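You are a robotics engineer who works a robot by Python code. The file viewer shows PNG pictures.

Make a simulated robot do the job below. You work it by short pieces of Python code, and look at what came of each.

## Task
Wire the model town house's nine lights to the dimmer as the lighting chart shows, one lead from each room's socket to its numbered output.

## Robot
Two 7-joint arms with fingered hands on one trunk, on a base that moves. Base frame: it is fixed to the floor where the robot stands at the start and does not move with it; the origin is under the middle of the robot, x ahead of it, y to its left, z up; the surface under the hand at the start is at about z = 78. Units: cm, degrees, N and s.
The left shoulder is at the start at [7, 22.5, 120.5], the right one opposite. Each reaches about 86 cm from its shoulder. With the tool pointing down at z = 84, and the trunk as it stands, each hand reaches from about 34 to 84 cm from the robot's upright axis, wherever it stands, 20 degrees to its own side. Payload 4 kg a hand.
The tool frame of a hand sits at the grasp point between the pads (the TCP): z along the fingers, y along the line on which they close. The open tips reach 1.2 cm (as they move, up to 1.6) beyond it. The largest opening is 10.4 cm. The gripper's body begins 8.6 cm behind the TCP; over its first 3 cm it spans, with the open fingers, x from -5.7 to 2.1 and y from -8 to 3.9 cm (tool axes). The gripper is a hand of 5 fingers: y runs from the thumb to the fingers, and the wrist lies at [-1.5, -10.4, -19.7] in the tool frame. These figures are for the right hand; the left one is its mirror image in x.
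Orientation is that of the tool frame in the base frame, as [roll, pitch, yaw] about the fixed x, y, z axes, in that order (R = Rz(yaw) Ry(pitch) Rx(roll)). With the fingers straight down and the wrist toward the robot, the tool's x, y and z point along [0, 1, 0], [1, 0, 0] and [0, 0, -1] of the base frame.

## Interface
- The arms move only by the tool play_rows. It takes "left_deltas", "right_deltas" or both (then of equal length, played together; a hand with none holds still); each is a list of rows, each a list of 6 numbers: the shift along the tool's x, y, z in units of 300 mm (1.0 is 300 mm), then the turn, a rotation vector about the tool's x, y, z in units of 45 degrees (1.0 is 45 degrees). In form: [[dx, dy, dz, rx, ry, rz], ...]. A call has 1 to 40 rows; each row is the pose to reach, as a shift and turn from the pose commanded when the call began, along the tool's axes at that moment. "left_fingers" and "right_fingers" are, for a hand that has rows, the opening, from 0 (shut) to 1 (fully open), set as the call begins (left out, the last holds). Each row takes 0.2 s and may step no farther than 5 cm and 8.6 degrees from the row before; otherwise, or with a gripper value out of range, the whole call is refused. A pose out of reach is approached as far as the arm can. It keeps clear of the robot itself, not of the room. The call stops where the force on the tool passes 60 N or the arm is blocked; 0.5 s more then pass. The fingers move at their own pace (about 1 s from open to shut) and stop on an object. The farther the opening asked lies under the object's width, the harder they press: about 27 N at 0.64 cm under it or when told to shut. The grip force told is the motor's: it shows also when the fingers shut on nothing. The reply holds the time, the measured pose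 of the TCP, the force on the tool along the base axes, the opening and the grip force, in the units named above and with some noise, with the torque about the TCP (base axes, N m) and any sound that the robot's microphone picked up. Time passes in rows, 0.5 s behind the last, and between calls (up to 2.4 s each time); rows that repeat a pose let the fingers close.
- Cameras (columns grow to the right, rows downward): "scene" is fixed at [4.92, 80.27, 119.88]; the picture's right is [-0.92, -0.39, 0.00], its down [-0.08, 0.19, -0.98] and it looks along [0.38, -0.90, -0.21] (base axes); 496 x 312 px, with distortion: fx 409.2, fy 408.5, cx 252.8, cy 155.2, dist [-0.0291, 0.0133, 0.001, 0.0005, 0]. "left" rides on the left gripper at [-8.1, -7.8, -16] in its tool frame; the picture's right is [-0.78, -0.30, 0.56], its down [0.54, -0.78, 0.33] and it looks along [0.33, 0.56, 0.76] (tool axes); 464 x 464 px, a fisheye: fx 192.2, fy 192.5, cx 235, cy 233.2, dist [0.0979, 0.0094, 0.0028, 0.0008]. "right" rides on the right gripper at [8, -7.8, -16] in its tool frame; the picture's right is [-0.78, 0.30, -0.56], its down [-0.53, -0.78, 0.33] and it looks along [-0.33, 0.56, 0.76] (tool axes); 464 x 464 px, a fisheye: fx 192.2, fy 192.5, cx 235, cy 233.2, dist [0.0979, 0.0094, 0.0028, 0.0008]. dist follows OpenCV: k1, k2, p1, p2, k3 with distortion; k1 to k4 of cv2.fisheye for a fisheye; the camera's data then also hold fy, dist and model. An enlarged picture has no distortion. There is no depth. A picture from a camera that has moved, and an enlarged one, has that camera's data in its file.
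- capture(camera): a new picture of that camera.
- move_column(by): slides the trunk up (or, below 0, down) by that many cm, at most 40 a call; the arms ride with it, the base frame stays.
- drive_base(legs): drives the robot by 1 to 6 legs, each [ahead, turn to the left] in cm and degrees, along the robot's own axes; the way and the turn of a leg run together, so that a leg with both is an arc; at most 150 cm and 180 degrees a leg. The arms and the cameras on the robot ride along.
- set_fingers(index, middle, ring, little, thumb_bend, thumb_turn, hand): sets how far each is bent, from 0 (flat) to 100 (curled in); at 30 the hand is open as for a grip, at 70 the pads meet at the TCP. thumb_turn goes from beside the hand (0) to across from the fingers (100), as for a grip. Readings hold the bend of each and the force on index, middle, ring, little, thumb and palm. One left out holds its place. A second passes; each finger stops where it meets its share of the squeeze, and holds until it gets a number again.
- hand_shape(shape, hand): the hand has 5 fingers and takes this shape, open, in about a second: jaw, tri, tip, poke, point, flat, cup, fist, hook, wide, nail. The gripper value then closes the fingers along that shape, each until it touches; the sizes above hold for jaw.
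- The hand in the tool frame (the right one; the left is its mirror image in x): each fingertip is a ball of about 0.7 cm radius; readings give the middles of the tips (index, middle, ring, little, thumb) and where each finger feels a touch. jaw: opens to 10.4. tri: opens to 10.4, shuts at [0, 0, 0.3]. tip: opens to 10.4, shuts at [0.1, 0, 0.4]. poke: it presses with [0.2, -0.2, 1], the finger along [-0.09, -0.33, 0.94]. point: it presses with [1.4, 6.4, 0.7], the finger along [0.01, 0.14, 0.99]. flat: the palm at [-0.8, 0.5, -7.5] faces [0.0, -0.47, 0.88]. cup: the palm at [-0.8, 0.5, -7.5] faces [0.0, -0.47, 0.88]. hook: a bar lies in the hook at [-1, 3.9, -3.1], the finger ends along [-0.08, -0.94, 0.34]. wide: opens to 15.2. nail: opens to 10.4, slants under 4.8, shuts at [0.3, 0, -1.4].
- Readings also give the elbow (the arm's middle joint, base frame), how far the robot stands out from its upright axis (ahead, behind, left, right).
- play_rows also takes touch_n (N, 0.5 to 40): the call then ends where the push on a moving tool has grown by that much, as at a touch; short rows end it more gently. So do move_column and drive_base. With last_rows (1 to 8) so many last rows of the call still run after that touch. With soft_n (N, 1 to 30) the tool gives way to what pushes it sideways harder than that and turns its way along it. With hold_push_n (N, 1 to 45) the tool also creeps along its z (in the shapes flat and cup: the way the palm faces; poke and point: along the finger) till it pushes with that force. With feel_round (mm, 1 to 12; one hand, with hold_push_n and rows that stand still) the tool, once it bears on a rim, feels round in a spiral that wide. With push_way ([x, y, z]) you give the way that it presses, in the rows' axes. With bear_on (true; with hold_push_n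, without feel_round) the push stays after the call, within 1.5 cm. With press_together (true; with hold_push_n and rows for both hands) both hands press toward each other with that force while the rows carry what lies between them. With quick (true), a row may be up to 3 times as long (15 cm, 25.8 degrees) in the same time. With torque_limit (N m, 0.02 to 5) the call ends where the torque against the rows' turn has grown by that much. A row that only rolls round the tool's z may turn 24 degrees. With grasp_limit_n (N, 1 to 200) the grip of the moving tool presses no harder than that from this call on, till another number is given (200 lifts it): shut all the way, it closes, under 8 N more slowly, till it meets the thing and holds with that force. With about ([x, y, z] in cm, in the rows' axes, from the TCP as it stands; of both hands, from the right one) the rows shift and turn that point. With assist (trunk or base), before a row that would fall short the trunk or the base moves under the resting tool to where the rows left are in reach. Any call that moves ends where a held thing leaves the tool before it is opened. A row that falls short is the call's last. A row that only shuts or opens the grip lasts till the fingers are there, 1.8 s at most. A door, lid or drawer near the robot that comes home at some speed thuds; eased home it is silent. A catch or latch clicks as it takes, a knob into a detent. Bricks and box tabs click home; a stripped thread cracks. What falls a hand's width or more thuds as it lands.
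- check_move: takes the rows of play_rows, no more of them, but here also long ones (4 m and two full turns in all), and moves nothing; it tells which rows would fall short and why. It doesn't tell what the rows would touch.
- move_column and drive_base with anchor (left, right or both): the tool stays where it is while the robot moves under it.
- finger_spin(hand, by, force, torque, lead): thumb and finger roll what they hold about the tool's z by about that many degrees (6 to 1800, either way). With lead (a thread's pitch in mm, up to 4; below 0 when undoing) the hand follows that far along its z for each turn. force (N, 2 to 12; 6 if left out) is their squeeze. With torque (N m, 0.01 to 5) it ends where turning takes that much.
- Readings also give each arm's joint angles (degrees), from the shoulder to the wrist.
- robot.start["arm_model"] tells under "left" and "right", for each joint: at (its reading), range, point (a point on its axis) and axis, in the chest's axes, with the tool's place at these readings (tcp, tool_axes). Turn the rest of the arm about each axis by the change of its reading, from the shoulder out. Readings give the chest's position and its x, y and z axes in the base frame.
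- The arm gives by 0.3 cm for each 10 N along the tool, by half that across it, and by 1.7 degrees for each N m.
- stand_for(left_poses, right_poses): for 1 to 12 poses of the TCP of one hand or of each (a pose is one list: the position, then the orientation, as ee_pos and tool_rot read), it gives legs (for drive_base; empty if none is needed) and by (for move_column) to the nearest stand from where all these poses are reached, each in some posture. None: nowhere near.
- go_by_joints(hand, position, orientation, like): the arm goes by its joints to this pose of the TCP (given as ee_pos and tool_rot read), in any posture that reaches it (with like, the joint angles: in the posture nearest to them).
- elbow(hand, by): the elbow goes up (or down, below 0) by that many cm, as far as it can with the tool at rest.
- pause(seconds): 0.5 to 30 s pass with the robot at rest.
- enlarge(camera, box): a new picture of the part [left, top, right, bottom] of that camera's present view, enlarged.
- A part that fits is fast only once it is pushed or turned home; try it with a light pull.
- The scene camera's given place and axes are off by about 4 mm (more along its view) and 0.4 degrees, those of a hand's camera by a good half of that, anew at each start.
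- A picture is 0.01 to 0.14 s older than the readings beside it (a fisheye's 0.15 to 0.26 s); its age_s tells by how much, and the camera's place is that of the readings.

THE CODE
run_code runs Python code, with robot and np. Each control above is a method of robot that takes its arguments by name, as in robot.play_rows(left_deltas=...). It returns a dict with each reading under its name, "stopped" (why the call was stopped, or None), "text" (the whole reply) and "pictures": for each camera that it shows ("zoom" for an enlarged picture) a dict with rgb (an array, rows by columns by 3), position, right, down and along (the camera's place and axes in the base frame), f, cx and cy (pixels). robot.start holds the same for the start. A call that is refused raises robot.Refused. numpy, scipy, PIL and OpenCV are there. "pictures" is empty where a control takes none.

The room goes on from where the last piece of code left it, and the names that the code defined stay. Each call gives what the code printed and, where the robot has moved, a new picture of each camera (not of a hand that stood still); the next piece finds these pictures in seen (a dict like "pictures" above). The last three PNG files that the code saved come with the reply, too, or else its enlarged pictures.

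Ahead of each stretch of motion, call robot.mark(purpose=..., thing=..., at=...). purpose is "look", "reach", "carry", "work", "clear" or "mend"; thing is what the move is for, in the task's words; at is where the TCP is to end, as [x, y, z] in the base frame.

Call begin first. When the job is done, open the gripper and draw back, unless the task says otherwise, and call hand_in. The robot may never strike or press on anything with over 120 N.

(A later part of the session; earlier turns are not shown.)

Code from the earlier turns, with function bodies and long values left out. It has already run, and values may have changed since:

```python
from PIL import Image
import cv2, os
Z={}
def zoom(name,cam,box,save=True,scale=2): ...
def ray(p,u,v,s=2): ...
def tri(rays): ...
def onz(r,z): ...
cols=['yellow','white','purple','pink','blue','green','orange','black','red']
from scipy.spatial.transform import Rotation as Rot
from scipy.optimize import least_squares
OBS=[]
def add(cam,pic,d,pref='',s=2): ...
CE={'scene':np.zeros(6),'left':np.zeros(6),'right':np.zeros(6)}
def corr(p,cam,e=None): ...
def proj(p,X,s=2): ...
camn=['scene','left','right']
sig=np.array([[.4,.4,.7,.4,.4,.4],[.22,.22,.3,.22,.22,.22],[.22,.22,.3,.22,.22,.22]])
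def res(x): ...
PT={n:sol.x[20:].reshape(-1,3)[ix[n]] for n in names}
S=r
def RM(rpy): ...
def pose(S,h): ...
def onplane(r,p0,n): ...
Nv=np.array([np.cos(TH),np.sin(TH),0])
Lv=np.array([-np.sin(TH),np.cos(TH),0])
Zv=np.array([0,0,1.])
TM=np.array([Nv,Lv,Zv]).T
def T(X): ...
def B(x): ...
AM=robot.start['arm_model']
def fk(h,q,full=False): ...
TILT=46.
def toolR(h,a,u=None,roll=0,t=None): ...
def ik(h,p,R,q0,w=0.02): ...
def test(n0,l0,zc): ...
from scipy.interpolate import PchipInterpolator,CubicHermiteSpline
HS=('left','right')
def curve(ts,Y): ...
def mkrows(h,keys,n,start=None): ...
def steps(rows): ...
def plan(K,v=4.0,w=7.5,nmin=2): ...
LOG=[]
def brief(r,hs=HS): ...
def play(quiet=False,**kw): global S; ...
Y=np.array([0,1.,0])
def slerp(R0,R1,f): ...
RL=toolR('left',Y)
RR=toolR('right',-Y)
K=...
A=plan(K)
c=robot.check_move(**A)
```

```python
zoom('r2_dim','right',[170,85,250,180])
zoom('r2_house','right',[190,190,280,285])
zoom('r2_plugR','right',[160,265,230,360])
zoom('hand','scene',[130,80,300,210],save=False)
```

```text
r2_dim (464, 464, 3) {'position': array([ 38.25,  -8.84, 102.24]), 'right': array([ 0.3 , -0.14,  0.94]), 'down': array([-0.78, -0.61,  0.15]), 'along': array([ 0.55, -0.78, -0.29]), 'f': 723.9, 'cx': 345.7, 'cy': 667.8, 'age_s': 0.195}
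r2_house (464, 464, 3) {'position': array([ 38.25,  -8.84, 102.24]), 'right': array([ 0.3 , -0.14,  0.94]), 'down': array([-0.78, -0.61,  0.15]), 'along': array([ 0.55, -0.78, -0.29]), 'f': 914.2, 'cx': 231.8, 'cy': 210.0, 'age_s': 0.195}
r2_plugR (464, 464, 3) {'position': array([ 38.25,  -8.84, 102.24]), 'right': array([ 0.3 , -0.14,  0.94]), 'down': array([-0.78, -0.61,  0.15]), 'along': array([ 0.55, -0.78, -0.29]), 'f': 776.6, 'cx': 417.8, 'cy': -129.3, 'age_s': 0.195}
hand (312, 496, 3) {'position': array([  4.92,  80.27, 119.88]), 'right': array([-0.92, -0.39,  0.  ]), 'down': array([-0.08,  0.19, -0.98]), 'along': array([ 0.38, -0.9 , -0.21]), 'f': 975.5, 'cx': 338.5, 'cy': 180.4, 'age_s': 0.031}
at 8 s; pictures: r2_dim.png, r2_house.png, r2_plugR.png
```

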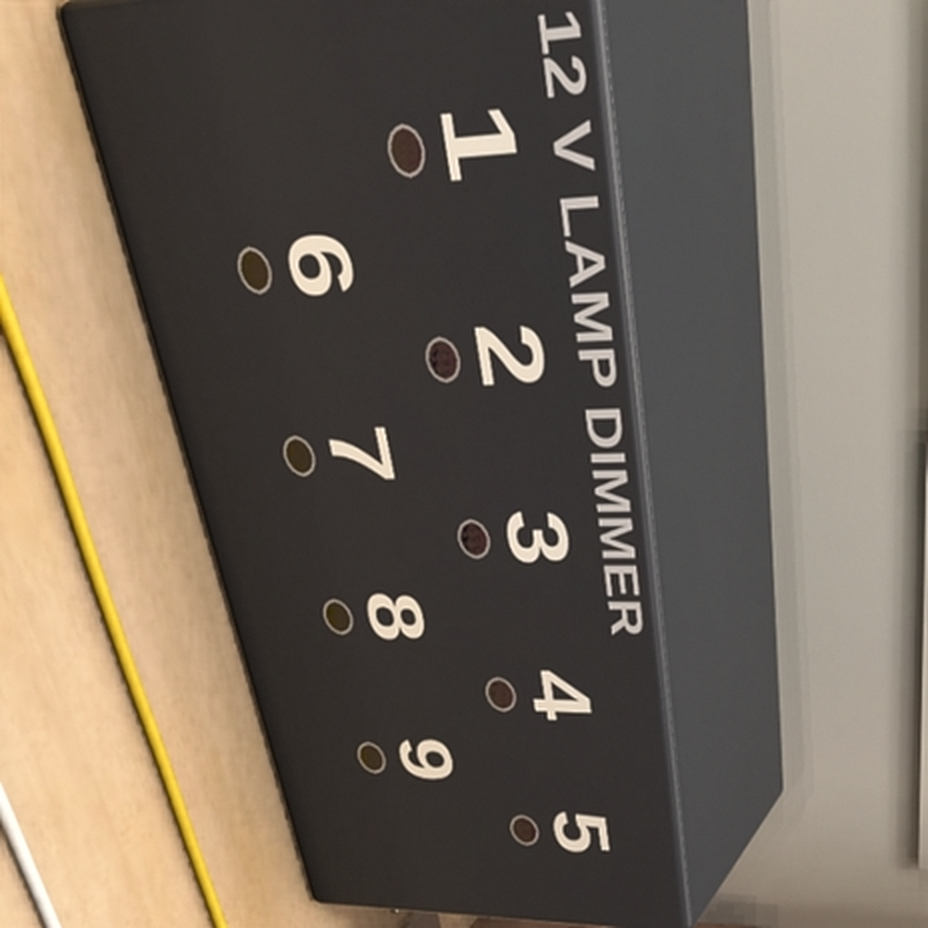

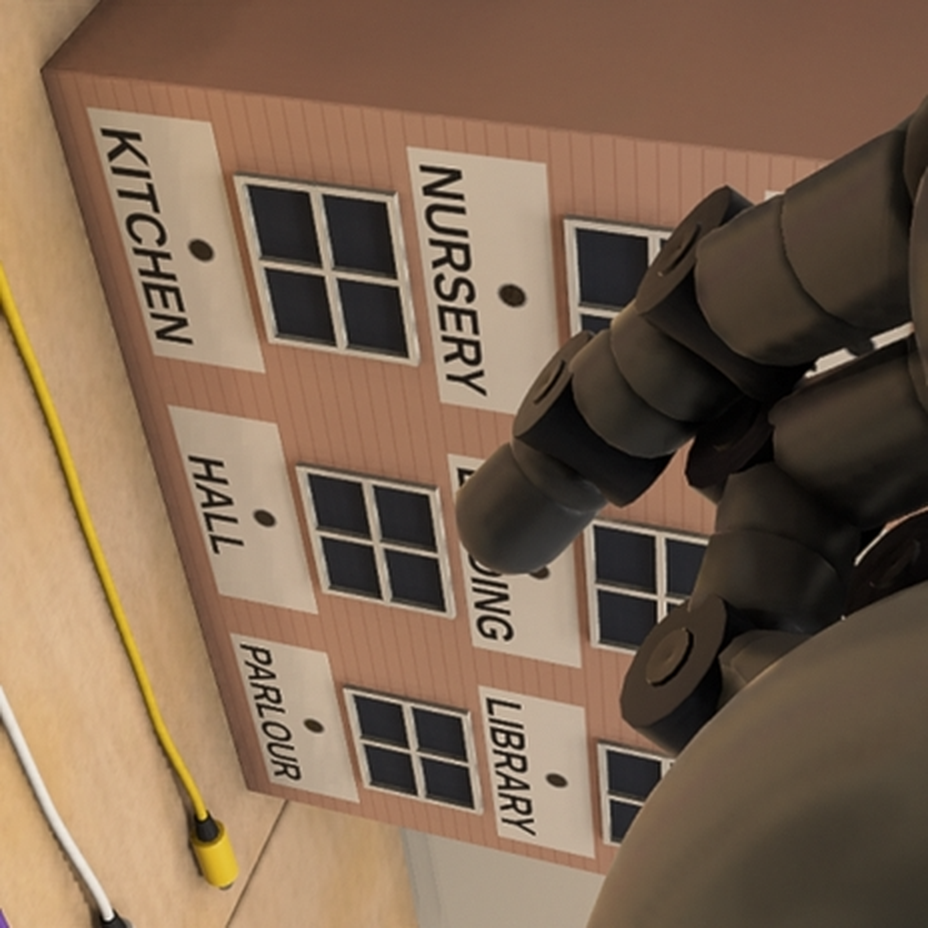

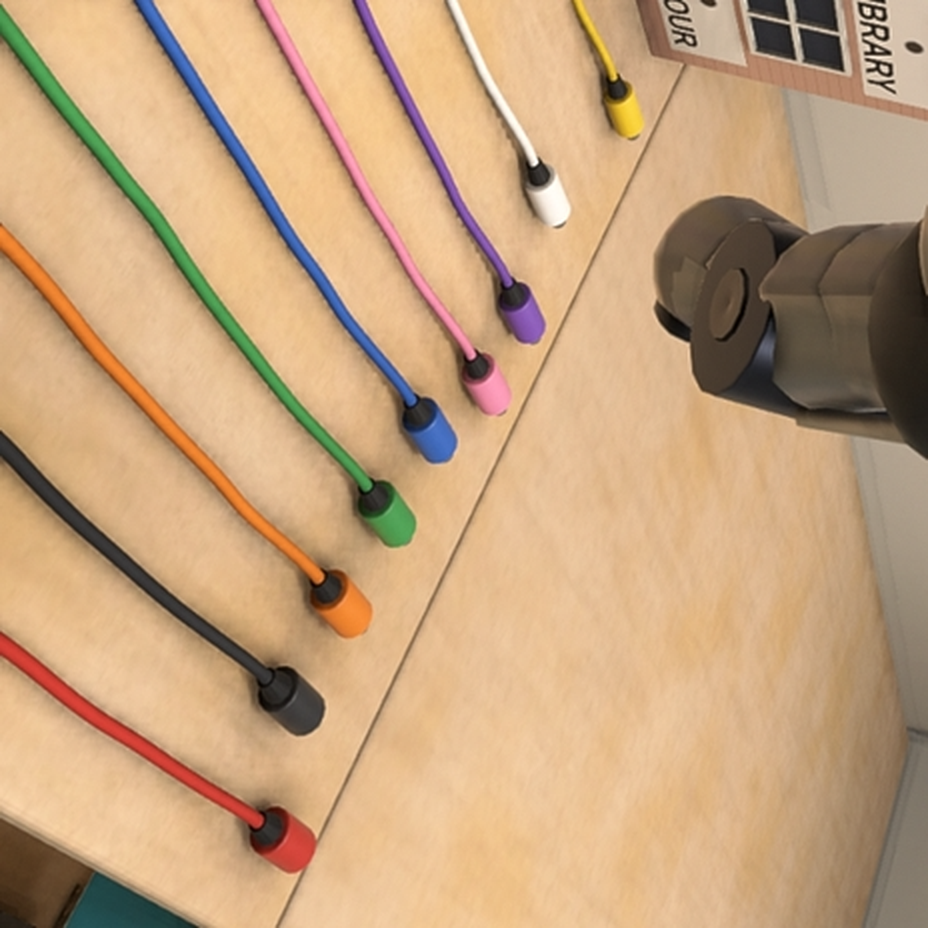

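```python
add('right','r2_dim',{1:(406,150.5),2:(443,359),3:(474,538),4:(500.5,694),5:(524,829.5),6:(254.5,270),7:(299,455),8:(338,616),9:(371.5,757)},'D')
add('right','r2_house',{'KITCHEN':(201,250),'NURSERY':(512,295),'HALL':(265,518),'PARLOUR':(313.5,726),'LIBRARY':(556,780),'HBL':(42,71),'HBR':(248,790)})
add('right','r2_plugR',dict(zip(cols,[(614,78),(535,163),(509,283),(473,356),(412,401),(368,487),(320,580),(267,679),(259,824)])),'JR_')
rooms=['KITCHEN','HALL','PARLOUR','NURSERY','LANDING','LIBRARY','ATTIC','STUDIO','BEDROOM']
def sockets(g):
    # g: thD,nD,lD,zD,pitch,dz, thH,nH,lH,zH,pl,pz
    out={}
    def fr(th,o,l,z):
        th=np.radians(th);return B(o)+(Lv*np.cos(th)-Nv*np.sin(th))*l+Zv*z
    for i in range(5): out['D%d'%(i+1)]=fr(g[0],g[1:4],-(i-2)*g[4],0)
    for i in range(4): out['D%d'%(i+6)]=fr(g[0],g[1:4],-(i-1.5)*g[4],-g[5])
    for i,k in enumerate(rooms): out[k]=fr(g[6],g[7:10],-(i%3-1)*g[10],(i//3-1)*g[11])
    return out
G=np.array([0,71.45,-11.5,85.41,3.39,3.97,0,71.48,-40.9,90.02,9.98,8.37])
def ba():
    global G,PT,SK
    sk=sockets(G)
    free=sorted({o[0] for o in OBS if o[0] not in sk and sum(q[0]==o[0] for q in OBS)>1})
    X0=np.array([tri([ray(corr(Z[o[2]],o[1]),o[3],o[4],o[5]) for o in OBS if o[0]==n])[0] for n in free])
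    pics=sorted({o[2] for o in OBS})
    by={p:[o for o in OBS if o[2]==p and(o[0] in sk or o[0] in free)] for p in pics}
    views=sorted({tuple(np.round(np.array(Z[p]['position'])/0.5)) for p in pics})
    vi={p:views.index(tuple(np.round(np.array(Z[p]['position'])/0.5))) for p in pics}
    nv=len(views);sv=np.array([.02,.02,.02,.05,.05,.05])
    def res(x,det=False):
        E=x[:18].reshape(3,6);g=x[18:30];zt=x[30];V=x[31:31+6*nv].reshape(-1,6);X=dict(zip(free,x[31+6*nv:].reshape(-1,3)));X.update(sockets(g))
        r=[(E/sig).ravel(),(V/sv).ravel()];D={}
        for p,oo in by.items():
            c=oo[0][1];P=corr(Z[p],c,E[camn.index(c)]+V[vi[p]])
            e=proj(P,np.array([X[o[0]] for o in oo]),oo[0][5])-np.array([o[3:5] for o in oo])
            w=np.array([0.8 if o[0] in sk else(1.5 if o[0][0]=='J' else 3) for o in oo])
            r.append((e/w[:,None]).ravel());D[p]=np.round(np.sqrt((e**2).mean()),2)
        r.append([(X[n][2]-zt-0.57)/0.04 for n in free if n[:2] in('JL','JR')])
        r.append([(X[n][2]-zt)/0.15 for n in free if n in('TFL','TFR','DBR','DBL','HBL','HBR')])
        return (D,X) if det else np.concatenate(r)
    s=least_squares(res,np.r_[np.concatenate([CE[c] for c in camn]),G,78.35,np.zeros(6*nv),X0.ravel()],loss='soft_l1',max_nfev=15)
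    for i,c in enumerate(camn):CE[c]=s.x[6*i:6*i+6]
    G=s.x[18:30];D,PT=res(s.x,True);SK=sockets(G)
    print('CE',s.x[:18].reshape(3,6),'\nG',G,'table',s.x[30],'\n',D)
    return s.x[30]
ZT=ba()
tgt=B([5,-25,0]);x,y,hd=S['robot x, y, heading'];d=tgt[:2]-[x,y];ang=np.degrees(np.arctan2(d[1],d[0]))
legs=[[0,ang-hd],[float(np.linalg.norm(d)),0],[0,-9.45-ang]];print(legs)
robot.mark(purpose='reach',thing='stand before the leads',at=B([51,-51,97]).tolist())
S=robot.drive_base(legs=legs);brief(S);print(S['robot x, y, heading'],T(S['chest position']))
```

```text
CE [[-0.24  0.19 -0.24  0.14 -0.18  0.56]
 [ 0.1  -0.1  -0.07 -0.11 -0.01  0.07]
 [-0.07  0.18  0.24 -0.16 -0.07 -0.19]] 
G [  0.03  71.43 -11.5   85.36   3.39   3.97  -0.07  71.42 -40.89  89.96   9.96   8.36] table 78.31107526384316 
 {'l_dim': np.float64(0.64), 'l_house': np.float64(1.38), 'l_plugL': np.float64(1.34), 'r2_dim': np.float64(0.32), 'r2_house': np.float64(0.72), 'r2_plugR': np.float64(1.42), 'r_dim': np.float64(0.82), 'r_house': np.float64(0.55), 'r_plugL': np.float64(0.92), 'r_plugR': np.float64(0.45), 'r_tab': np.float64(1.23), 's_all': np.float64(1.16), 's_dim': np.float64(0.37), 's_house': np.float64(0.55), 's_plugL': np.float64(0.97), 's_plugR': np.float64(0.79)}
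[[0, np.float64(-87.92396063750019)], [25.480039764638803, 0], [0, np.float64(78.37396063750019)]]
t 17.2 stopped: None
  left T [51.36 -1.65 96.86] rot [179.8, -46.1, 77.9] F [-0.25 -0.95 -0.8 ] w 2.84 g 0.0 q [107.5, 33.9, -127.7, 128.7, 47.2, -103.3, 81.6]
  right T [ 48.74 -53.72  96.89] rot [-179.7, 45.9, 78.3] F [-0.33  0.15  0.3 ] w 4.64 g 0.1 q [102.6, 36.5, -122.0, 128.9, 44.2, -106.8, 77.9]
[-0.03, -25.84, -12.1] [  4.08 -25.61 120.25]
at 17 s; pictures: scene, right, left
```

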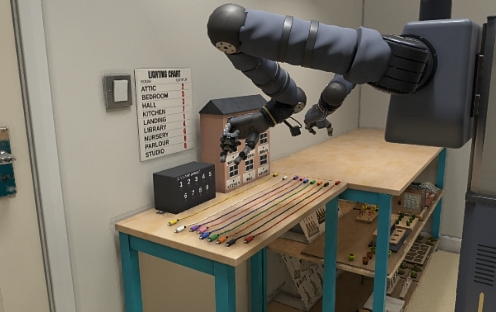

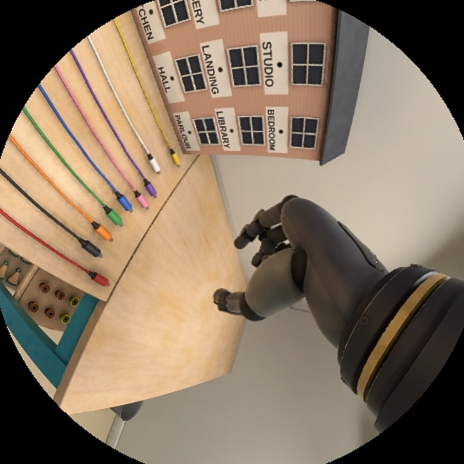

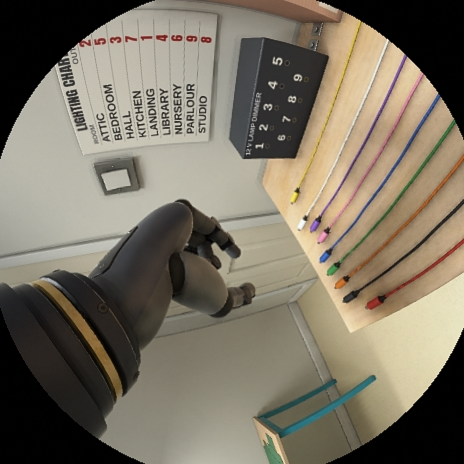

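```python
zoom('l3_dim','left',[240,45,320,155])
zoom('r3_house','right',[160,50,300,150])
zoom('hand','scene',[210,70,345,170])
print(Z['l3_dim']['position'],Z['r3_house']['position'])
```

```text
l3_dim (464, 464, 3) {'position': array([ 39.19, -25.05, 102.23]), 'right': array([-0.32, -0.07, -0.95]), 'down': array([-0.63,  0.76,  0.15]), 'along': array([ 0.71,  0.65, -0.29]), 'f': 508.4, 'cx': 71.4, 'cy': 678.9, 'age_s': 0.185}
r3_house (464, 464, 3) {'position': array([ 35.1 , -42.58, 102.33]), 'right': array([ 0.26, -0.2 ,  0.94]), 'down': array([-0.89, -0.44,  0.15]), 'along': array([ 0.38, -0.88, -0.29]), 'f': 482.3, 'cx': 249.8, 'cy': 645.6, 'age_s': 0.191}
hand (312, 496, 3) {'position': array([  4.92,  80.27, 119.88]), 'right': array([-0.92, -0.39,  0.  ]), 'down': array([-0.08,  0.19, -0.98]), 'along': array([ 0.38, -0.9 , -0.21]), 'f': 1269.1, 'cx': 171.1, 'cy': 265.5, 'age_s': 0.027}
[ 39.19 -25.05 102.23] [ 35.1  -42.58 102.33]
at 17 s; pictures: l3_dim.png, r3_house.png, hand.png
```

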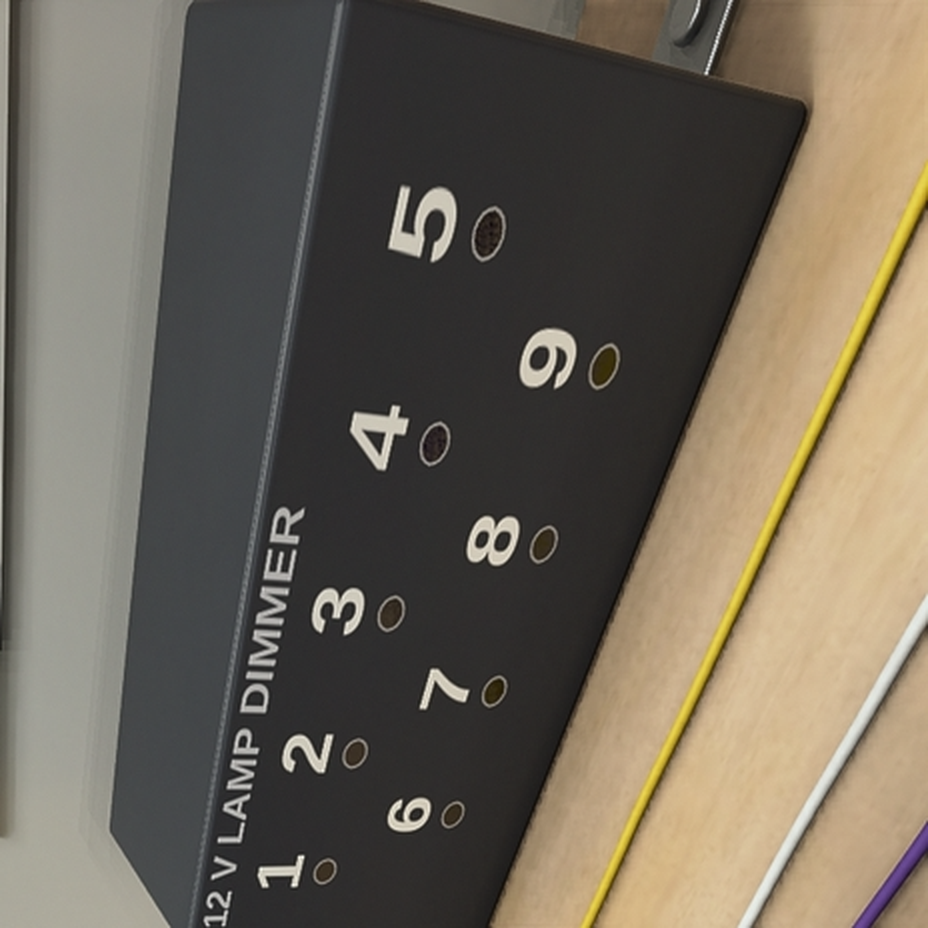

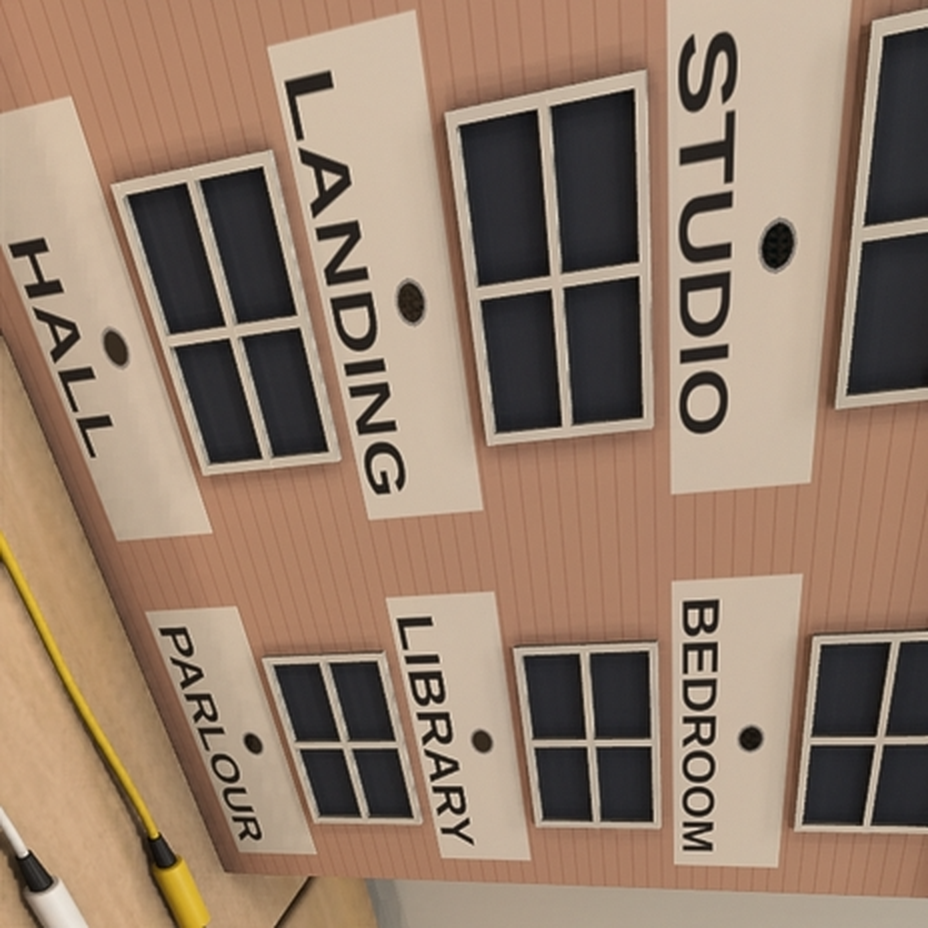

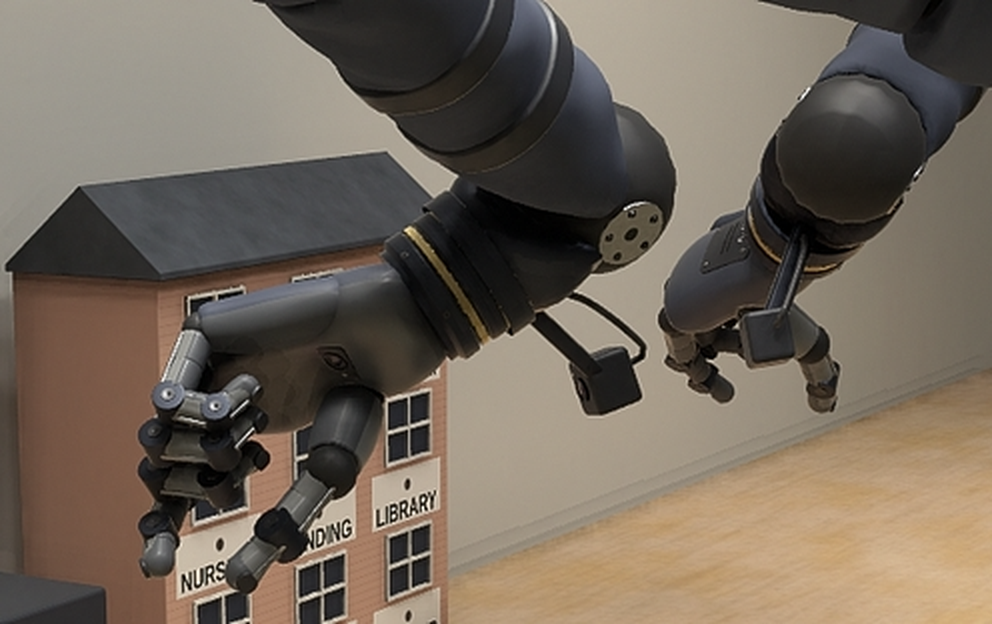

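```python
add('left','l3_dim',{5:(488.5,234),4:(434,443.5),3:(391,613),2:(355,753),1:(325,871),9:(604,366),8:(543,544),7:(494,691),6:(453,814)},'D')
add('right','r3_house',{'HALL':(116.5,348),'LANDING':(411,302),'STUDIO':(778,245),'PARLOUR':(253,743.5),'LIBRARY':(482,741.5),'BEDROOM':(750.5,738.5),'JR_yellow':(156,838),'JR_white':(24,855)})
ZT=ba()
RAW={c:robot.start['pictures'][c] for c in camn}
def campic(cam):
    """present raw camera model (from the last readings)"""
    p=dict(RAW[cam])
    if cam!='scene':
        p0,R0=pose(robot.start,cam);p1,R1=pose(S,cam);M=R1@R0.T
        p['position']=p1+M@(np.array(p['position'])-p0)
        for k in('right','down','along'):p[k]=M@np.array(p[k])
    return p
def look(name,cam,X,half,save=False):
    p=corr(campic(cam),cam);X=np.array(X,float)
    d=X-p['position'];dist=np.linalg.norm(d);d/=dist
    e1=np.cross(d,p['down']);e1/=np.linalg.norm(e1);e2=np.cross(d,e1)
    uv=proj(p,np.array([X+half*(np.cos(a)*e1+np.sin(a)*e2) for a in np.arange(8)*np.pi/4]),1)
    H,W=RAW[cam]['rgb'].shape[:2]
    box=[max(0,uv[:,0].min()),max(0,uv[:,1].min()),min(W,uv[:,0].max()),min(H,uv[:,1].max())]
    q=robot.enlarge(camera=cam,box=[int(round(b)) for b in box])['pictures']['zoom'];q['cam']=cam;Z[name]=q
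    if save:Image.fromarray(q['rgb']).resize((q['rgb'].shape[1]*2,q['rgb'].shape[0]*2),Image.LANCZOS).save(name+'.png')
    return q
def virt(q,X,half,size=600,up=None):
    """upright pinhole view centred on X, from picture q (corrected camera)"""
    P=corr(q,q['cam']);d=np.array(X,float)-P['position'];dist=np.linalg.norm(d);d/=dist
    up=Zv if up is None else up
    r=np.cross(d,up);r/=np.linalg.norm(r);dn=np.cross(d,r);f=size/2/half*dist
    V={'position':P['position'],'right':r,'down':dn,'along':d,'f':f,'cx':(size-1)/2,'cy':(size-1)/2}
    u,v=np.meshgrid(np.arange(size),np.arange(size))
    D=d+((u-V['cx'])/f)[...,None]*r+((v-V['cy'])/f)[...,None]*dn
    m=proj(P,P['position']+D,1).astype(np.float32)
    V['rgb']=cv2.remap(q['rgb'],m[...,0],m[...,1],cv2.INTER_CUBIC)
    return V
def topview(q,n0,n1,l0,l1,z,ppc=40):
    P=corr(q,q['cam']);nn=np.arange(n1,n0,-1/ppc);ll=np.arange(l1,l0,-1/ppc)
    Lg,Ng=np.meshgrid(ll,nn);X=B(np.stack([Ng,Lg,np.full_like(Ng,z)],-1))
    m=proj(P,X,1).astype(np.float32);im=cv2.remap(q['rgb'],m[...,0],m[...,1],cv2.INTER_CUBIC)
    for n in range(int(np.ceil(n0)),int(n1)+1):
        y=int(round((n1-n)*ppc));cv2.line(im,(0,y),(8,y),(0,0,0),1);cv2.putText(im,str(n),(9,y+4),0,0.4,(0,0,0),1)
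    for l in range(int(np.ceil(l0)),int(l1)+1):
        x=int(round((l1-l)*ppc));cv2.line(im,(x,0),(x,8),(0,0,0),1);cv2.putText(im,str(l),(x-12,20),0,0.35,(0,0,0),1)
    return im
ZP=ZT+0.57
a=topview(look('l3_p','left',B([60,4,ZP]),11),52,72,-2,10,ZP)
b=topview(look('r3_p','right',B([62,-53,ZP]),10),52,72,-59,-47,ZP)
Image.fromarray(np.hstack([a,b])).save('a.png')
for k in PT:
    if k[0]=='J':print(k,T(PT[k]))
```

```text
CE [[-0.27  0.2  -0.29  0.14 -0.18  0.56]
 [ 0.04 -0.11 -0.04 -0.1  -0.    0.03]
 [-0.07  0.15  0.26 -0.17 -0.05 -0.21]] 
G [  0.02  71.5  -11.55  85.32   3.39   3.98  -0.07  71.49 -40.99  89.94   9.98   8.38] table 78.25380810357835 
 {'l3_dim': np.float64(0.3), 'l_dim': np.float64(0.75), 'l_house': np.float64(1.22), 'l_plugL': np.float64(1.15), 'r2_dim': np.float64(0.31), 'r2_house': np.float64(0.82), 'r2_plugR': np.float64(1.5), 'r3_house': np.float64(0.51), 'r_dim': np.float64(0.73), 'r_house': np.float64(0.7), 'r_plugL': np.float64(0.87), 'r_plugR': np.float64(0.59), 'r_tab': np.float64(0.58), 's_all': np.float64(1.1), 's_dim': np.float64(0.48), 's_house': np.float64(0.57), 's_plugL': np.float64(1.18), 's_plugR': np.float64(0.94)}
JL_black [45.8   4.11 78.82]
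JL_blue [53.84  4.17 78.84]
JL_green [51.16  4.19 78.82]
JL_orange [48.46  4.19 78.82]
JL_pink [56.52  1.78 78.84]
JL_purple [59.16  1.8  78.84]
JL_red [43.08  0.4  78.83]
JL_white [61.99  4.4  78.84]
JL_yellow [67.05  1.71 78.84]
JR_black [ 45.66 -49.45  78.89]
JR_blue [ 53.87 -49.9   78.8 ]
JR_green [ 51.16 -49.88  78.8 ]
JR_orange [ 48.3  -49.38  78.95]
JR_pink [ 56.58 -52.33  78.79]
JR_purple [ 59.27 -52.37  78.78]
JR_red [ 43.09 -53.57  78.83]
JR_white [ 62.5  -49.7   78.81]
JR_yellow [ 68.05 -52.42  78.77]
at 17 s; pictures: a.png
```

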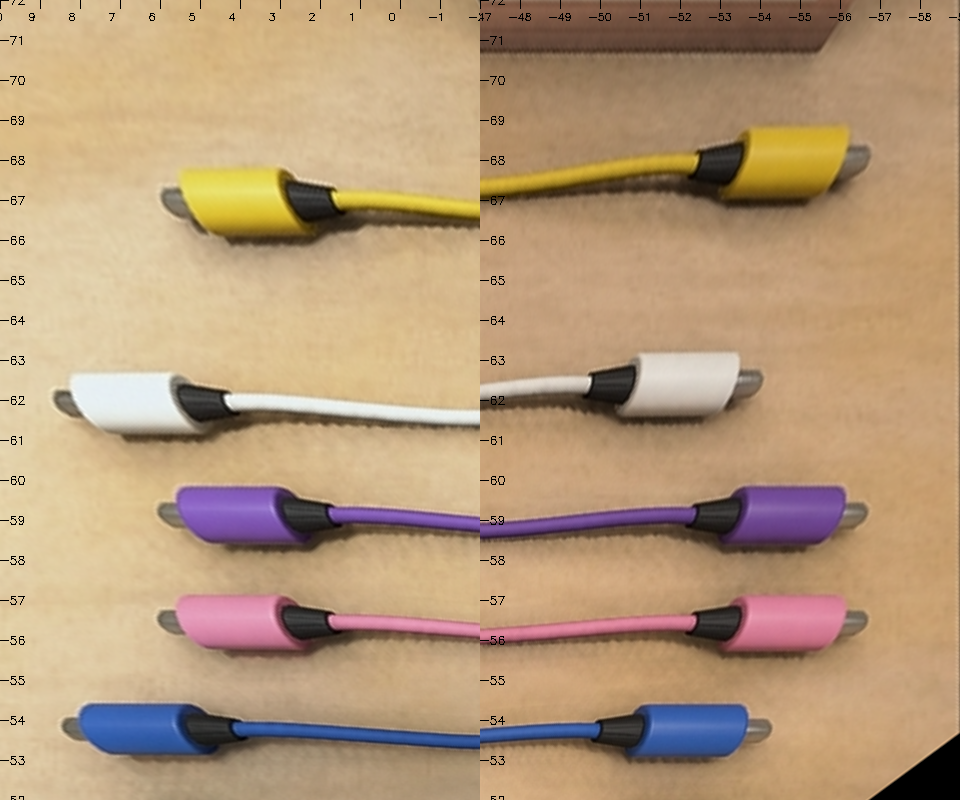

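```python
p,R=pose(S,'right')
q=look('f1','right',p+R@[0,1.5,-2],6,save=True)
q=look('f2','scene',p+R@[0,0,-4],8,save=True)
p,R=pose(S,'left')
q=look('f3','scene',p+R@[0,0,-4],8,save=True)
print(S['left_fingertips'],S['right_fingertips'])
```

```text
[[-0.05, 2.21, 0.39], [0.92, -0.42, -4.64], [2.52, -0.6, -5.5], [3.55, -0.8, -6.26], [0.01, -2.31, 0.29]] [[-0.05, 3.1, 0.39], [-0.88, -0.39, -4.79], [-2.49, -0.7, -5.58], [-3.54, -0.83, -6.15], [-0.02, -3.15, 0.31]]
at 17 s; pictures: f1.png, f2.png, f3.png
```

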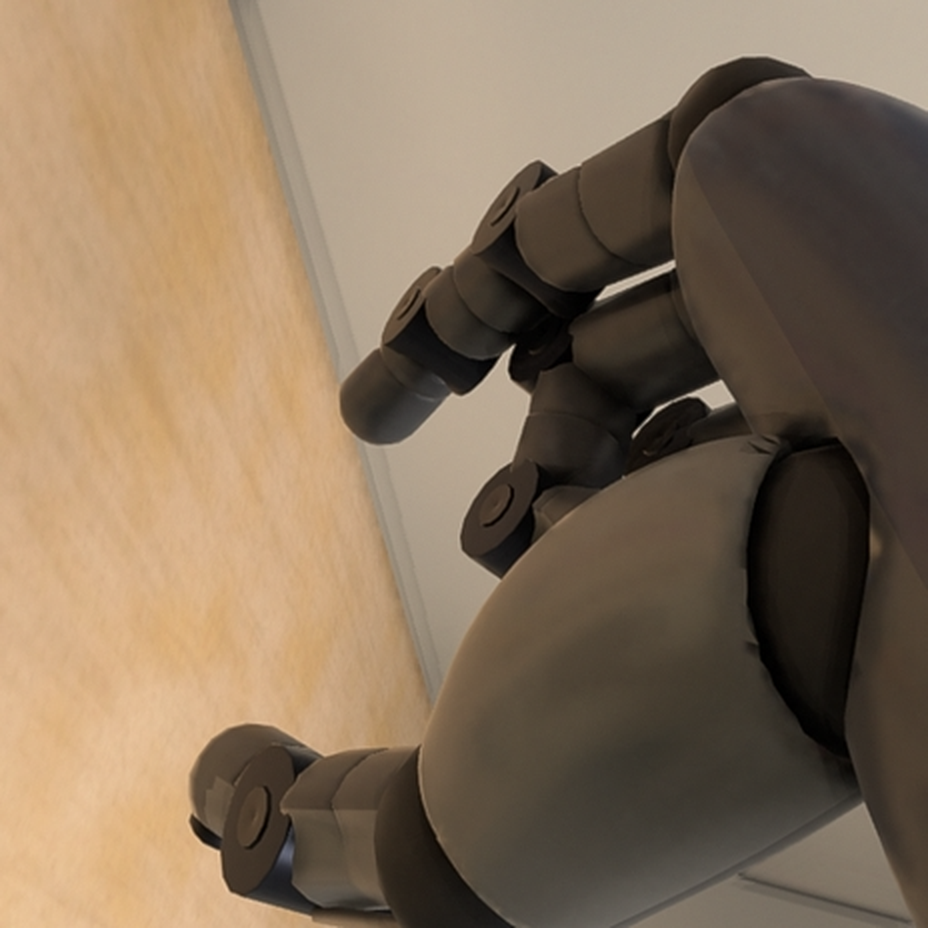

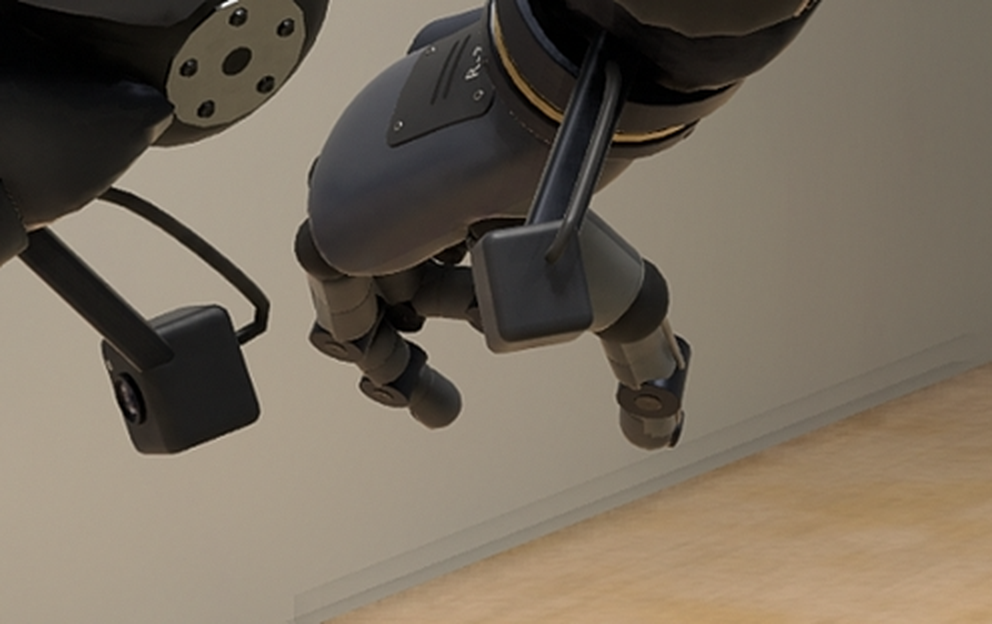

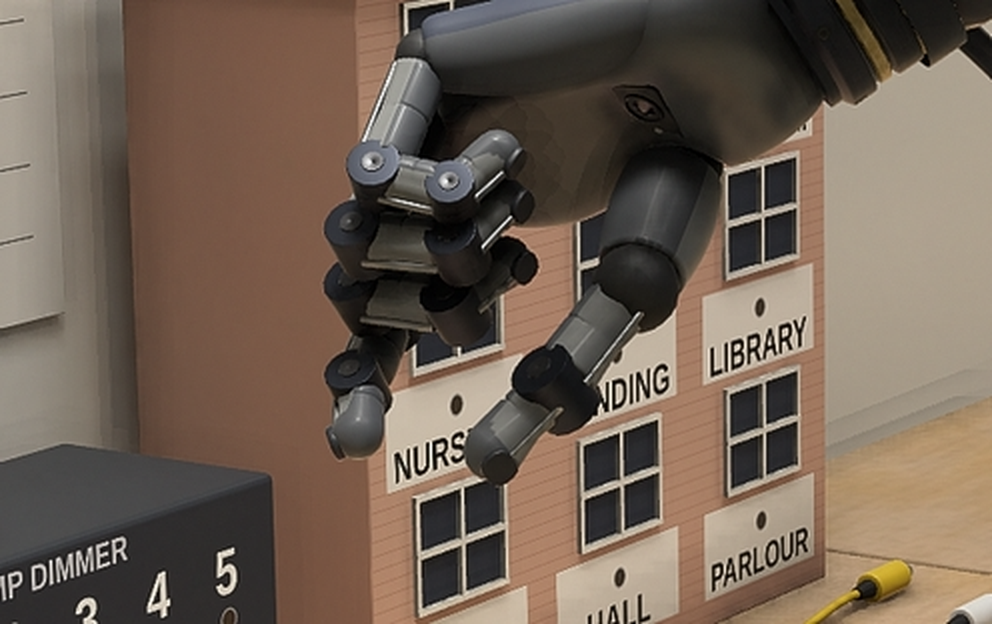

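```python
p,R=pose(S,'right');P1=corr(Z['f1'],'right');P2=corr(Z['f2'],'scene')
for nm,u1,u2 in [('idx tip',(381,402),(436,403)),('idx dip',(410,303),(383,394)),('idx pip',(505,207),(334,346)),('thumb ip',(252,816),(648,401)),('thumb tip',(243,777),(650,423)),('idx mcp',(748,135),(330,245))]:
    X,e=tri([ray(P1,*u1),ray(P2,*u2)]);print(nm,R.T@(X-p),e)
    o,d=ray(P1,*u1);ot=R.T@(o-p);dt=R.T@d
    print('   x-planes',[np.round(ot+dt*(x-ot[0])/dt[0],2).tolist() for x in(-0.3,0,0.75,1.2)])
print(R.T@(P1['position']-p))
```

```text
idx tip [-0.46  3.58  0.95] [0.04 0.04]
   x-planes [[-0.3, 3.34, 0.68], [0.0, 2.93, 0.08], [0.75, 1.91, -1.42], [1.2, 1.3, -2.32]]
idx dip [ 0.46  4.27 -0.66] [0. 0.]
   x-planes [[-0.3, 5.52, 0.89], [0.0, 5.03, 0.28], [0.75, 3.81, -1.24], [1.2, 3.08, -2.15]]
idx pip [ 0.78  4.7  -3.15] [0.01 0.01]
   x-planes [[-0.3, 6.6, -1.23], [0.0, 6.08, -1.76], [0.75, 4.76, -3.09], [1.2, 3.97, -3.88]]
thumb ip [ 1.15 -4.2  -2.47] [0.07 0.07]
   x-planes [[-0.3, -3.49, 0.24], [0.0, -3.65, -0.35], [0.75, -4.05, -1.81], [1.2, -4.29, -2.68]]
thumb tip [ 0.17 -3.15 -0.01] [0.04 0.04]
   x-planes [[-0.3, -2.91, 0.87], [0.0, -3.1, 0.26], [0.75, -3.55, -1.26], [1.2, -3.82, -2.17]]
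idx mcp [ 0.97  2.97 -7.96] [0.03 0.03]
   x-planes [[-0.3, 4.9, -6.57], [0.0, 4.43, -6.91], [0.75, 3.27, -7.75], [1.2, 2.57, -8.25]]
[  7.94  -7.88 -15.8 ]
at 17 s; pictures: none, as the robot has not moved
```

```python
P=corr(Z['r3_house'],'right')
for uv in [(262,657),(385,651),(421,823),(316,822)]:print(T(onplane(ray(P,*uv),B([71.3,0,0]),Nv)))
PC=np.array([0,-0.03,0.35])
SG={'left':1,'right':-1}
def adir(h,yaw):
    """pin direction; yaw 0 = outward along the table, 90 = into the face"""
    y=np.radians(yaw);return SG[h]*Lv*np.cos(y)+Nv*np.sin(y)
def key(h,t,c,yaw=0,roll=0,tilt=None):
    R=toolR(h,adir(h,yaw),roll=roll,t=tilt);return (t,B(c)-R@PC,R)
def chk(A):
    c=robot.check_move(**A);ok='every row is in reach' in c['text']
    print(len(list(A.values())[0]),'rows;',c['text'].split('\n')[0] if ok else c['text']);return ok
ZG=ZT+0.78
K={'left':[key('left',0.65,[64.5,3.2,ZG+4.5]),key('left',1,[66.45,3.6,ZG+1.4])],
   'right':[key('right',0.65,[64.0,-55.3,ZG+4.5],18),key('right',1,[66.5,-55.46,ZG+1.4],20)]}
A=plan(K,v=3.0)
if chk(A):
    robot.mark(purpose='reach',thing='plugs of the yellow lead',at=K['right'][-1][1].tolist())
    play(**A)
    print(T(K['left'][-1][1]),T(K['right'][-1][1]))
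def pc(h): p,R=pose(S,h);return p+R@PC
def views(L,fn='a',size=460,ncol=3):
    ims=[]
    for i,(cam,X,half) in enumerate(L):
        q=look('v%d'%i,cam,X,half*1.25);V=virt(q,X,half,size);Z['V%d'%i]=V;ims.append(V['rgb'])
    while len(ims)%ncol and len(ims)>ncol:ims.append(np.zeros_like(ims[0]))
    Image.fromarray(np.vstack([np.hstack(ims[i:i+ncol]) for i in range(0,len(ims),ncol)])).save(fn+'.png')
views([('left',pc('left'),5),('right',pc('right'),5),('scene',pc('left'),7),('scene',pc('right'),8)],ncol=2)
```

```text
[ 71.3  -48.33  83.06]
[ 71.3  -48.3   87.34]
[ 71.3  -53.69  87.24]
[ 71.3  -53.72  83.12]
15 rows; every row is in reach
t 21.1 stopped: None
  left T [66.4   3.46 80.76] rot [-179.5, -46.2, 80.1] F [-0.69 -0.11 -0.1 ] w 2.84 g 0.0 q [81.0, 30.0, -122.6, 82.7, 30.2, -78.9, 68.0]
  right T [ 66.5  -55.1   80.78] rot [179.8, 46.2, 100.4] F [-0.38 -0.16 -0.1 ] w 4.64 g 0.1 q [82.0, 31.9, -124.3, 87.9, 16.2, -63.9, 60.7]
  > left joints allow a turn about the tool's z of: [120.0, -90.0]
  > right joints allow a turn about the tool's z of: [120.0, -120.0]
[66.48  3.35 80.68] [ 66.44 -55.21  80.68]
at 21 s; pictures: scene, right, left, a.png
```

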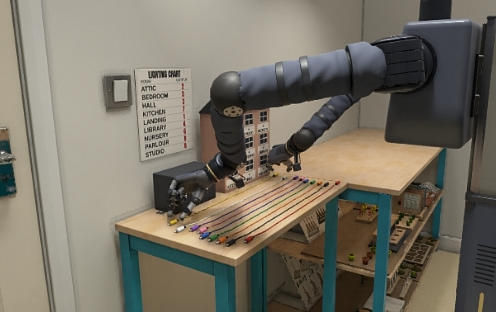

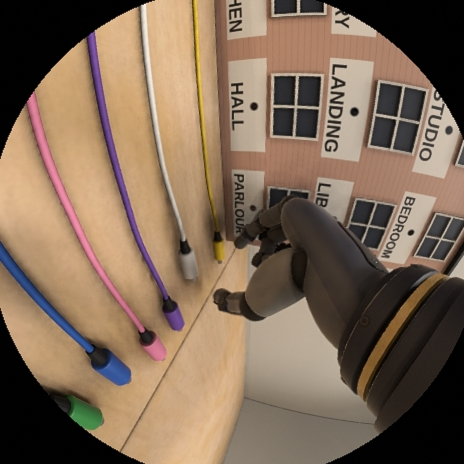

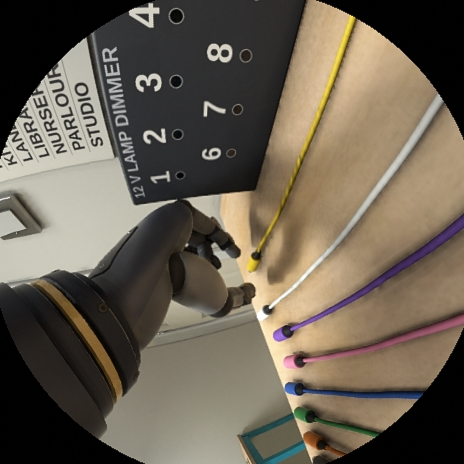

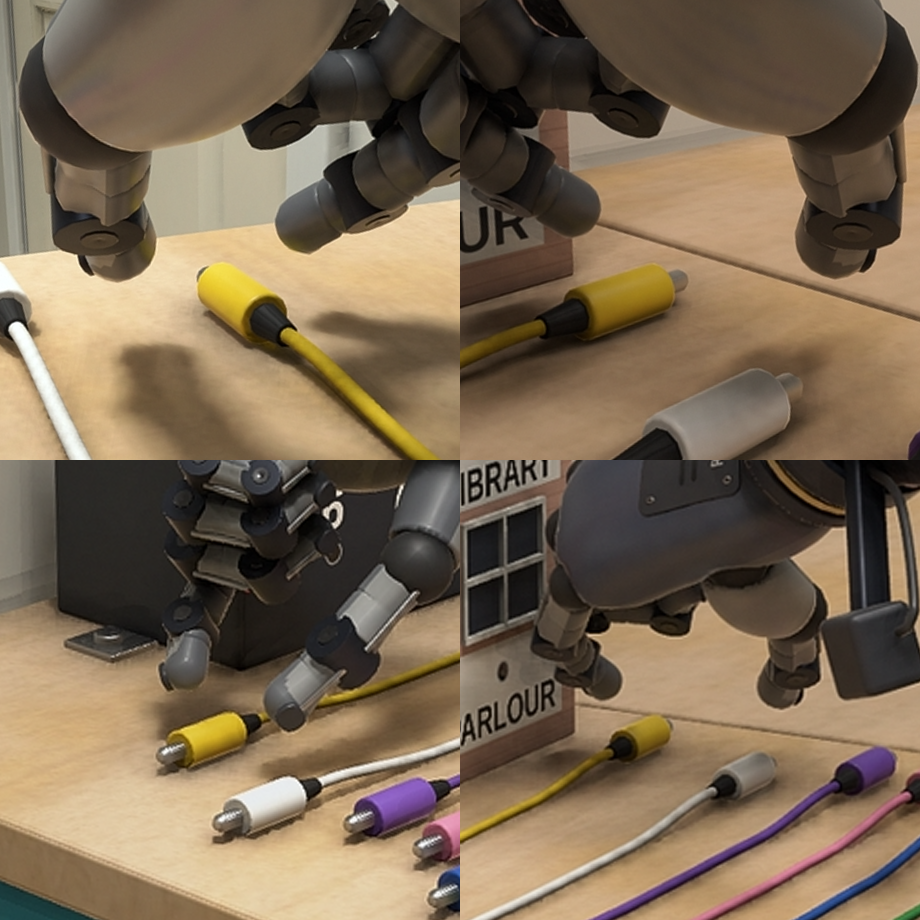

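```python
from scipy.optimize import minimize
from scipy.ndimage import map_coordinates,gaussian_filter
NS=[0]
def facepatch(q,X,half=0.8,n=129):
    P=corr(q,q['cam']);g=np.linspace(-half,half,n);a,b=np.meshgrid(g,g)
    m=proj(P,X-a[...,None]*Lv-b[...,None]*Zv,1).astype(np.float32)
    return cv2.remap(q['rgb'],m[...,0],m[...,1],cv2.INTER_CUBIC),P
def findsock(cam,k,addit=True):
    NS[0]+=1;nm='k%d'%NS[0];q=look(nm,cam,SK[k],1.6)
    im,P=facepatch(q,SK[k]);g=gaussian_filter(im.astype(float).mean(2),0.7);ppc=128/1.6
    rr=np.linspace(0.2,0.46,22)*ppc;an=np.arange(48)*np.pi/24
    def cost(c):
        v=map_coordinates(g,[64+c[1]+rr[:,None]*np.sin(an),64+c[0]+rr[:,None]*np.cos(an)],order=1)
        return v.var(1).mean()/(v.var()+1e-6)
    c0=min([(x,y) for x in range(-18,19,2) for y in range(-18,19,2)],key=cost)
    s=minimize(cost,c0,method='Nelder-Mead',options={'initial_simplex':np.array(c0)+np.array([[0,0],[1,0],[0,1.]])})
    X=SK[k]-s.x[0]/ppc*Lv-s.x[1]/ppc*Zv;uv=proj(P,X,2)
    print(cam,k,'dl,dz',np.round(T(X-SK[k])[1:],3).tolist(),'cost %.2f'%s.fun)
    if addit and s.fun<0.45:
        # weight by resolution: store in a scale where 1 px is about 0.012 cm + 0.012 deg
        dist=np.linalg.norm(X-P['position']);sc=1/(np.linalg.norm(proj(P,X+0.01*Zv,1)-proj(P,X,1))/0.01*(0.008+dist*0.0004))
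        uv=proj(P,X,sc);OBS.append((k,cam,nm,uv[0],uv[1],sc))
    im=im.copy();cv2.circle(im,(int(round((64+s.x[0])*16)),int(round((64+s.x[1])*16))),int(0.36*ppc*16),(0,255,0),1,cv2.LINE_AA,4)
    return im
ims=[findsock('left',k) for k in['D1','D2','D3','D4','D6','D7','D8']]+[findsock('right',k) for k in['HALL','LANDING','STUDIO','PARLOUR','BEDROOM']]
Image.fromarray(np.vstack([np.hstack(ims[:6]),np.hstack(ims[6:])])).save('a.png')
ZT=ba()
```

```text
left D1 dl,dz [-0.237, 0.24] cost 0.92
left D2 dl,dz [-0.134, 0.105] cost 0.94
left D3 dl,dz [0.321, -0.115] cost 0.02
left D4 dl,dz [0.25, -0.106] cost 0.02
left D6 dl,dz [-0.242, 0.219] cost 0.91
left D7 dl,dz [-0.16, 0.017] cost 0.94
left D8 dl,dz [0.281, -0.203] cost 0.02
right HALL dl,dz [0.049, -0.055] cost 0.01
right LANDING dl,dz [0.066, -0.001] cost 0.01
right STUDIO dl,dz [0.083, 0.027] cost 0.00
right PARLOUR dl,dz [-0.003, -0.035] cost 0.02
right BEDROOM dl,dz [0.038, 0.044] cost 0.01
CE [[-0.37  0.3  -0.66  0.14 -0.14  0.53]
 [-0.04 -0.34 -0.06 -0.38  0.06  0.23]
 [-0.1   0.07  0.18 -0.18 -0.15 -0.24]] 
G [ -0.01  71.48 -11.41  85.22   3.39   3.99  -0.1   71.45 -40.87  89.85   9.99   8.39] table 78.1526782216946 
 {'k10': np.float64(0.36), 'k11': np.float64(0.96), 'k12': np.float64(0.17), 'k3': np.float64(0.06), 'k4': np.float64(0.23), 'k7': np.float64(0.55), 'k8': np.float64(0.3), 'k9': np.float64(0.62), 'l3_dim': np.float64(0.38), 'l_dim': np.float64(0.67), 'l_house': np.float64(1.37), 'l_plugL': np.float64(1.33), 'r2_dim': np.float64(0.27), 'r2_house': np.float64(0.66), 'r2_plugR': np.float64(0.86), 'r3_house': np.float64(0.39), 'r_dim': np.float64(0.82), 'r_house': np.float64(0.65), 'r_plugL': np.float64(0.89), 'r_plugR': np.float64(0.42), 'r_tab': np.float64(0.97), 's_all': np.float64(1.29), 's_dim': np.float64(0.38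), 's_house': np.float64(0.51), 's_plugL': np.float64(0.98), 's_plugR': np.float64(0.77)}
at 21 s; pictures: a.png
```

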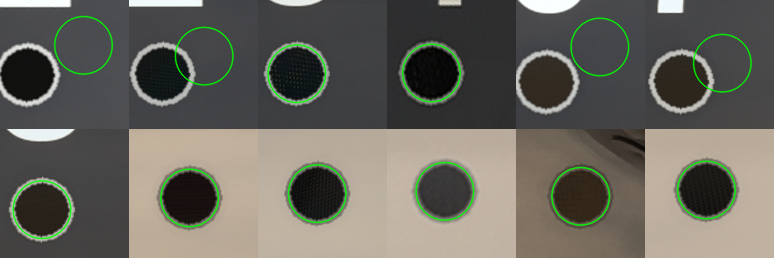

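```python
ims=[findsock('left',k) for k in['D1','D2','D6','D7']]
ZT=ba()
def backpix(V,q,u,v,sc=2):
    o,d=ray(V,u,v,1);return proj(corr(q,q['cam']),o+d*20,sc)
ims=[]
for i,(cam,k) in enumerate([('left','JL_yellow'),('left','JL_white'),('left','JL_purple'),('right','JR_yellow'),('right','JR_white'),('right','JR_purple')]):
    q=look('j%d'%i,cam,PT[k],2.5);V=virt(q,PT[k],2,400);Z['J%d'%i]=V;im=V['rgb'].copy();cv2.drawMarker(im,(200,200),(255,0,255),0,12,1);ims.append(im)
Image.fromarray(np.vstack([np.hstack(ims[:3]),np.hstack(ims[3:])])).save('a.png')
```

```text
left D1 dl,dz [0.1, -0.005] cost 0.02
left D2 dl,dz [0.066, -0.006] cost 0.02
left D6 dl,dz [0.1, -0.037] cost 0.02
left D7 dl,dz [0.073, -0.036] cost 0.02
CE [[-0.35  0.33 -0.63  0.15 -0.14  0.54]
 [-0.03 -0.3  -0.06 -0.34  0.05  0.24]
 [-0.12  0.09  0.19 -0.19 -0.15 -0.23]] 
G [ -0.    71.45 -11.43  85.22   3.39   3.99  -0.11  71.42 -40.88  89.84   9.98   8.39] table 78.14508068303725 
 {'k10': np.float64(0.36), 'k11': np.float64(0.98), 'k12': np.float64(0.16), 'k13': np.float64(0.03), 'k14': np.float64(0.47), 'k15': np.float64(0.53), 'k16': np.float64(0.46), 'k3': np.float64(0.33), 'k4': np.float64(0.11), 'k7': np.float64(0.22), 'k8': np.float64(0.31), 'k9': np.float64(0.61), 'l3_dim': np.float64(0.36), 'l_dim': np.float64(0.63), 'l_house': np.float64(1.35), 'l_plugL': np.float64(1.42), 'r2_dim': np.float64(0.27), 'r2_house': np.float64(0.65), 'r2_plugR': np.float64(0.82), 'r3_house': np.float64(0.37), 'r_dim': np.float64(0.86), 'r_house': np.float64(0.7), 'r_plugL': np.float64(0.9), 'r_plugR': np.float64(0.38), 'r_tab': np.float64(0.92), 's_all': np.float64(1.15), 's_dim': np.float64(0.37), 's_house': np.float64(0.5), 's_plugL': np.float64(0.89), 's_plugR': np.float64(0.78)}
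at 21 s; pictures: a.png
```

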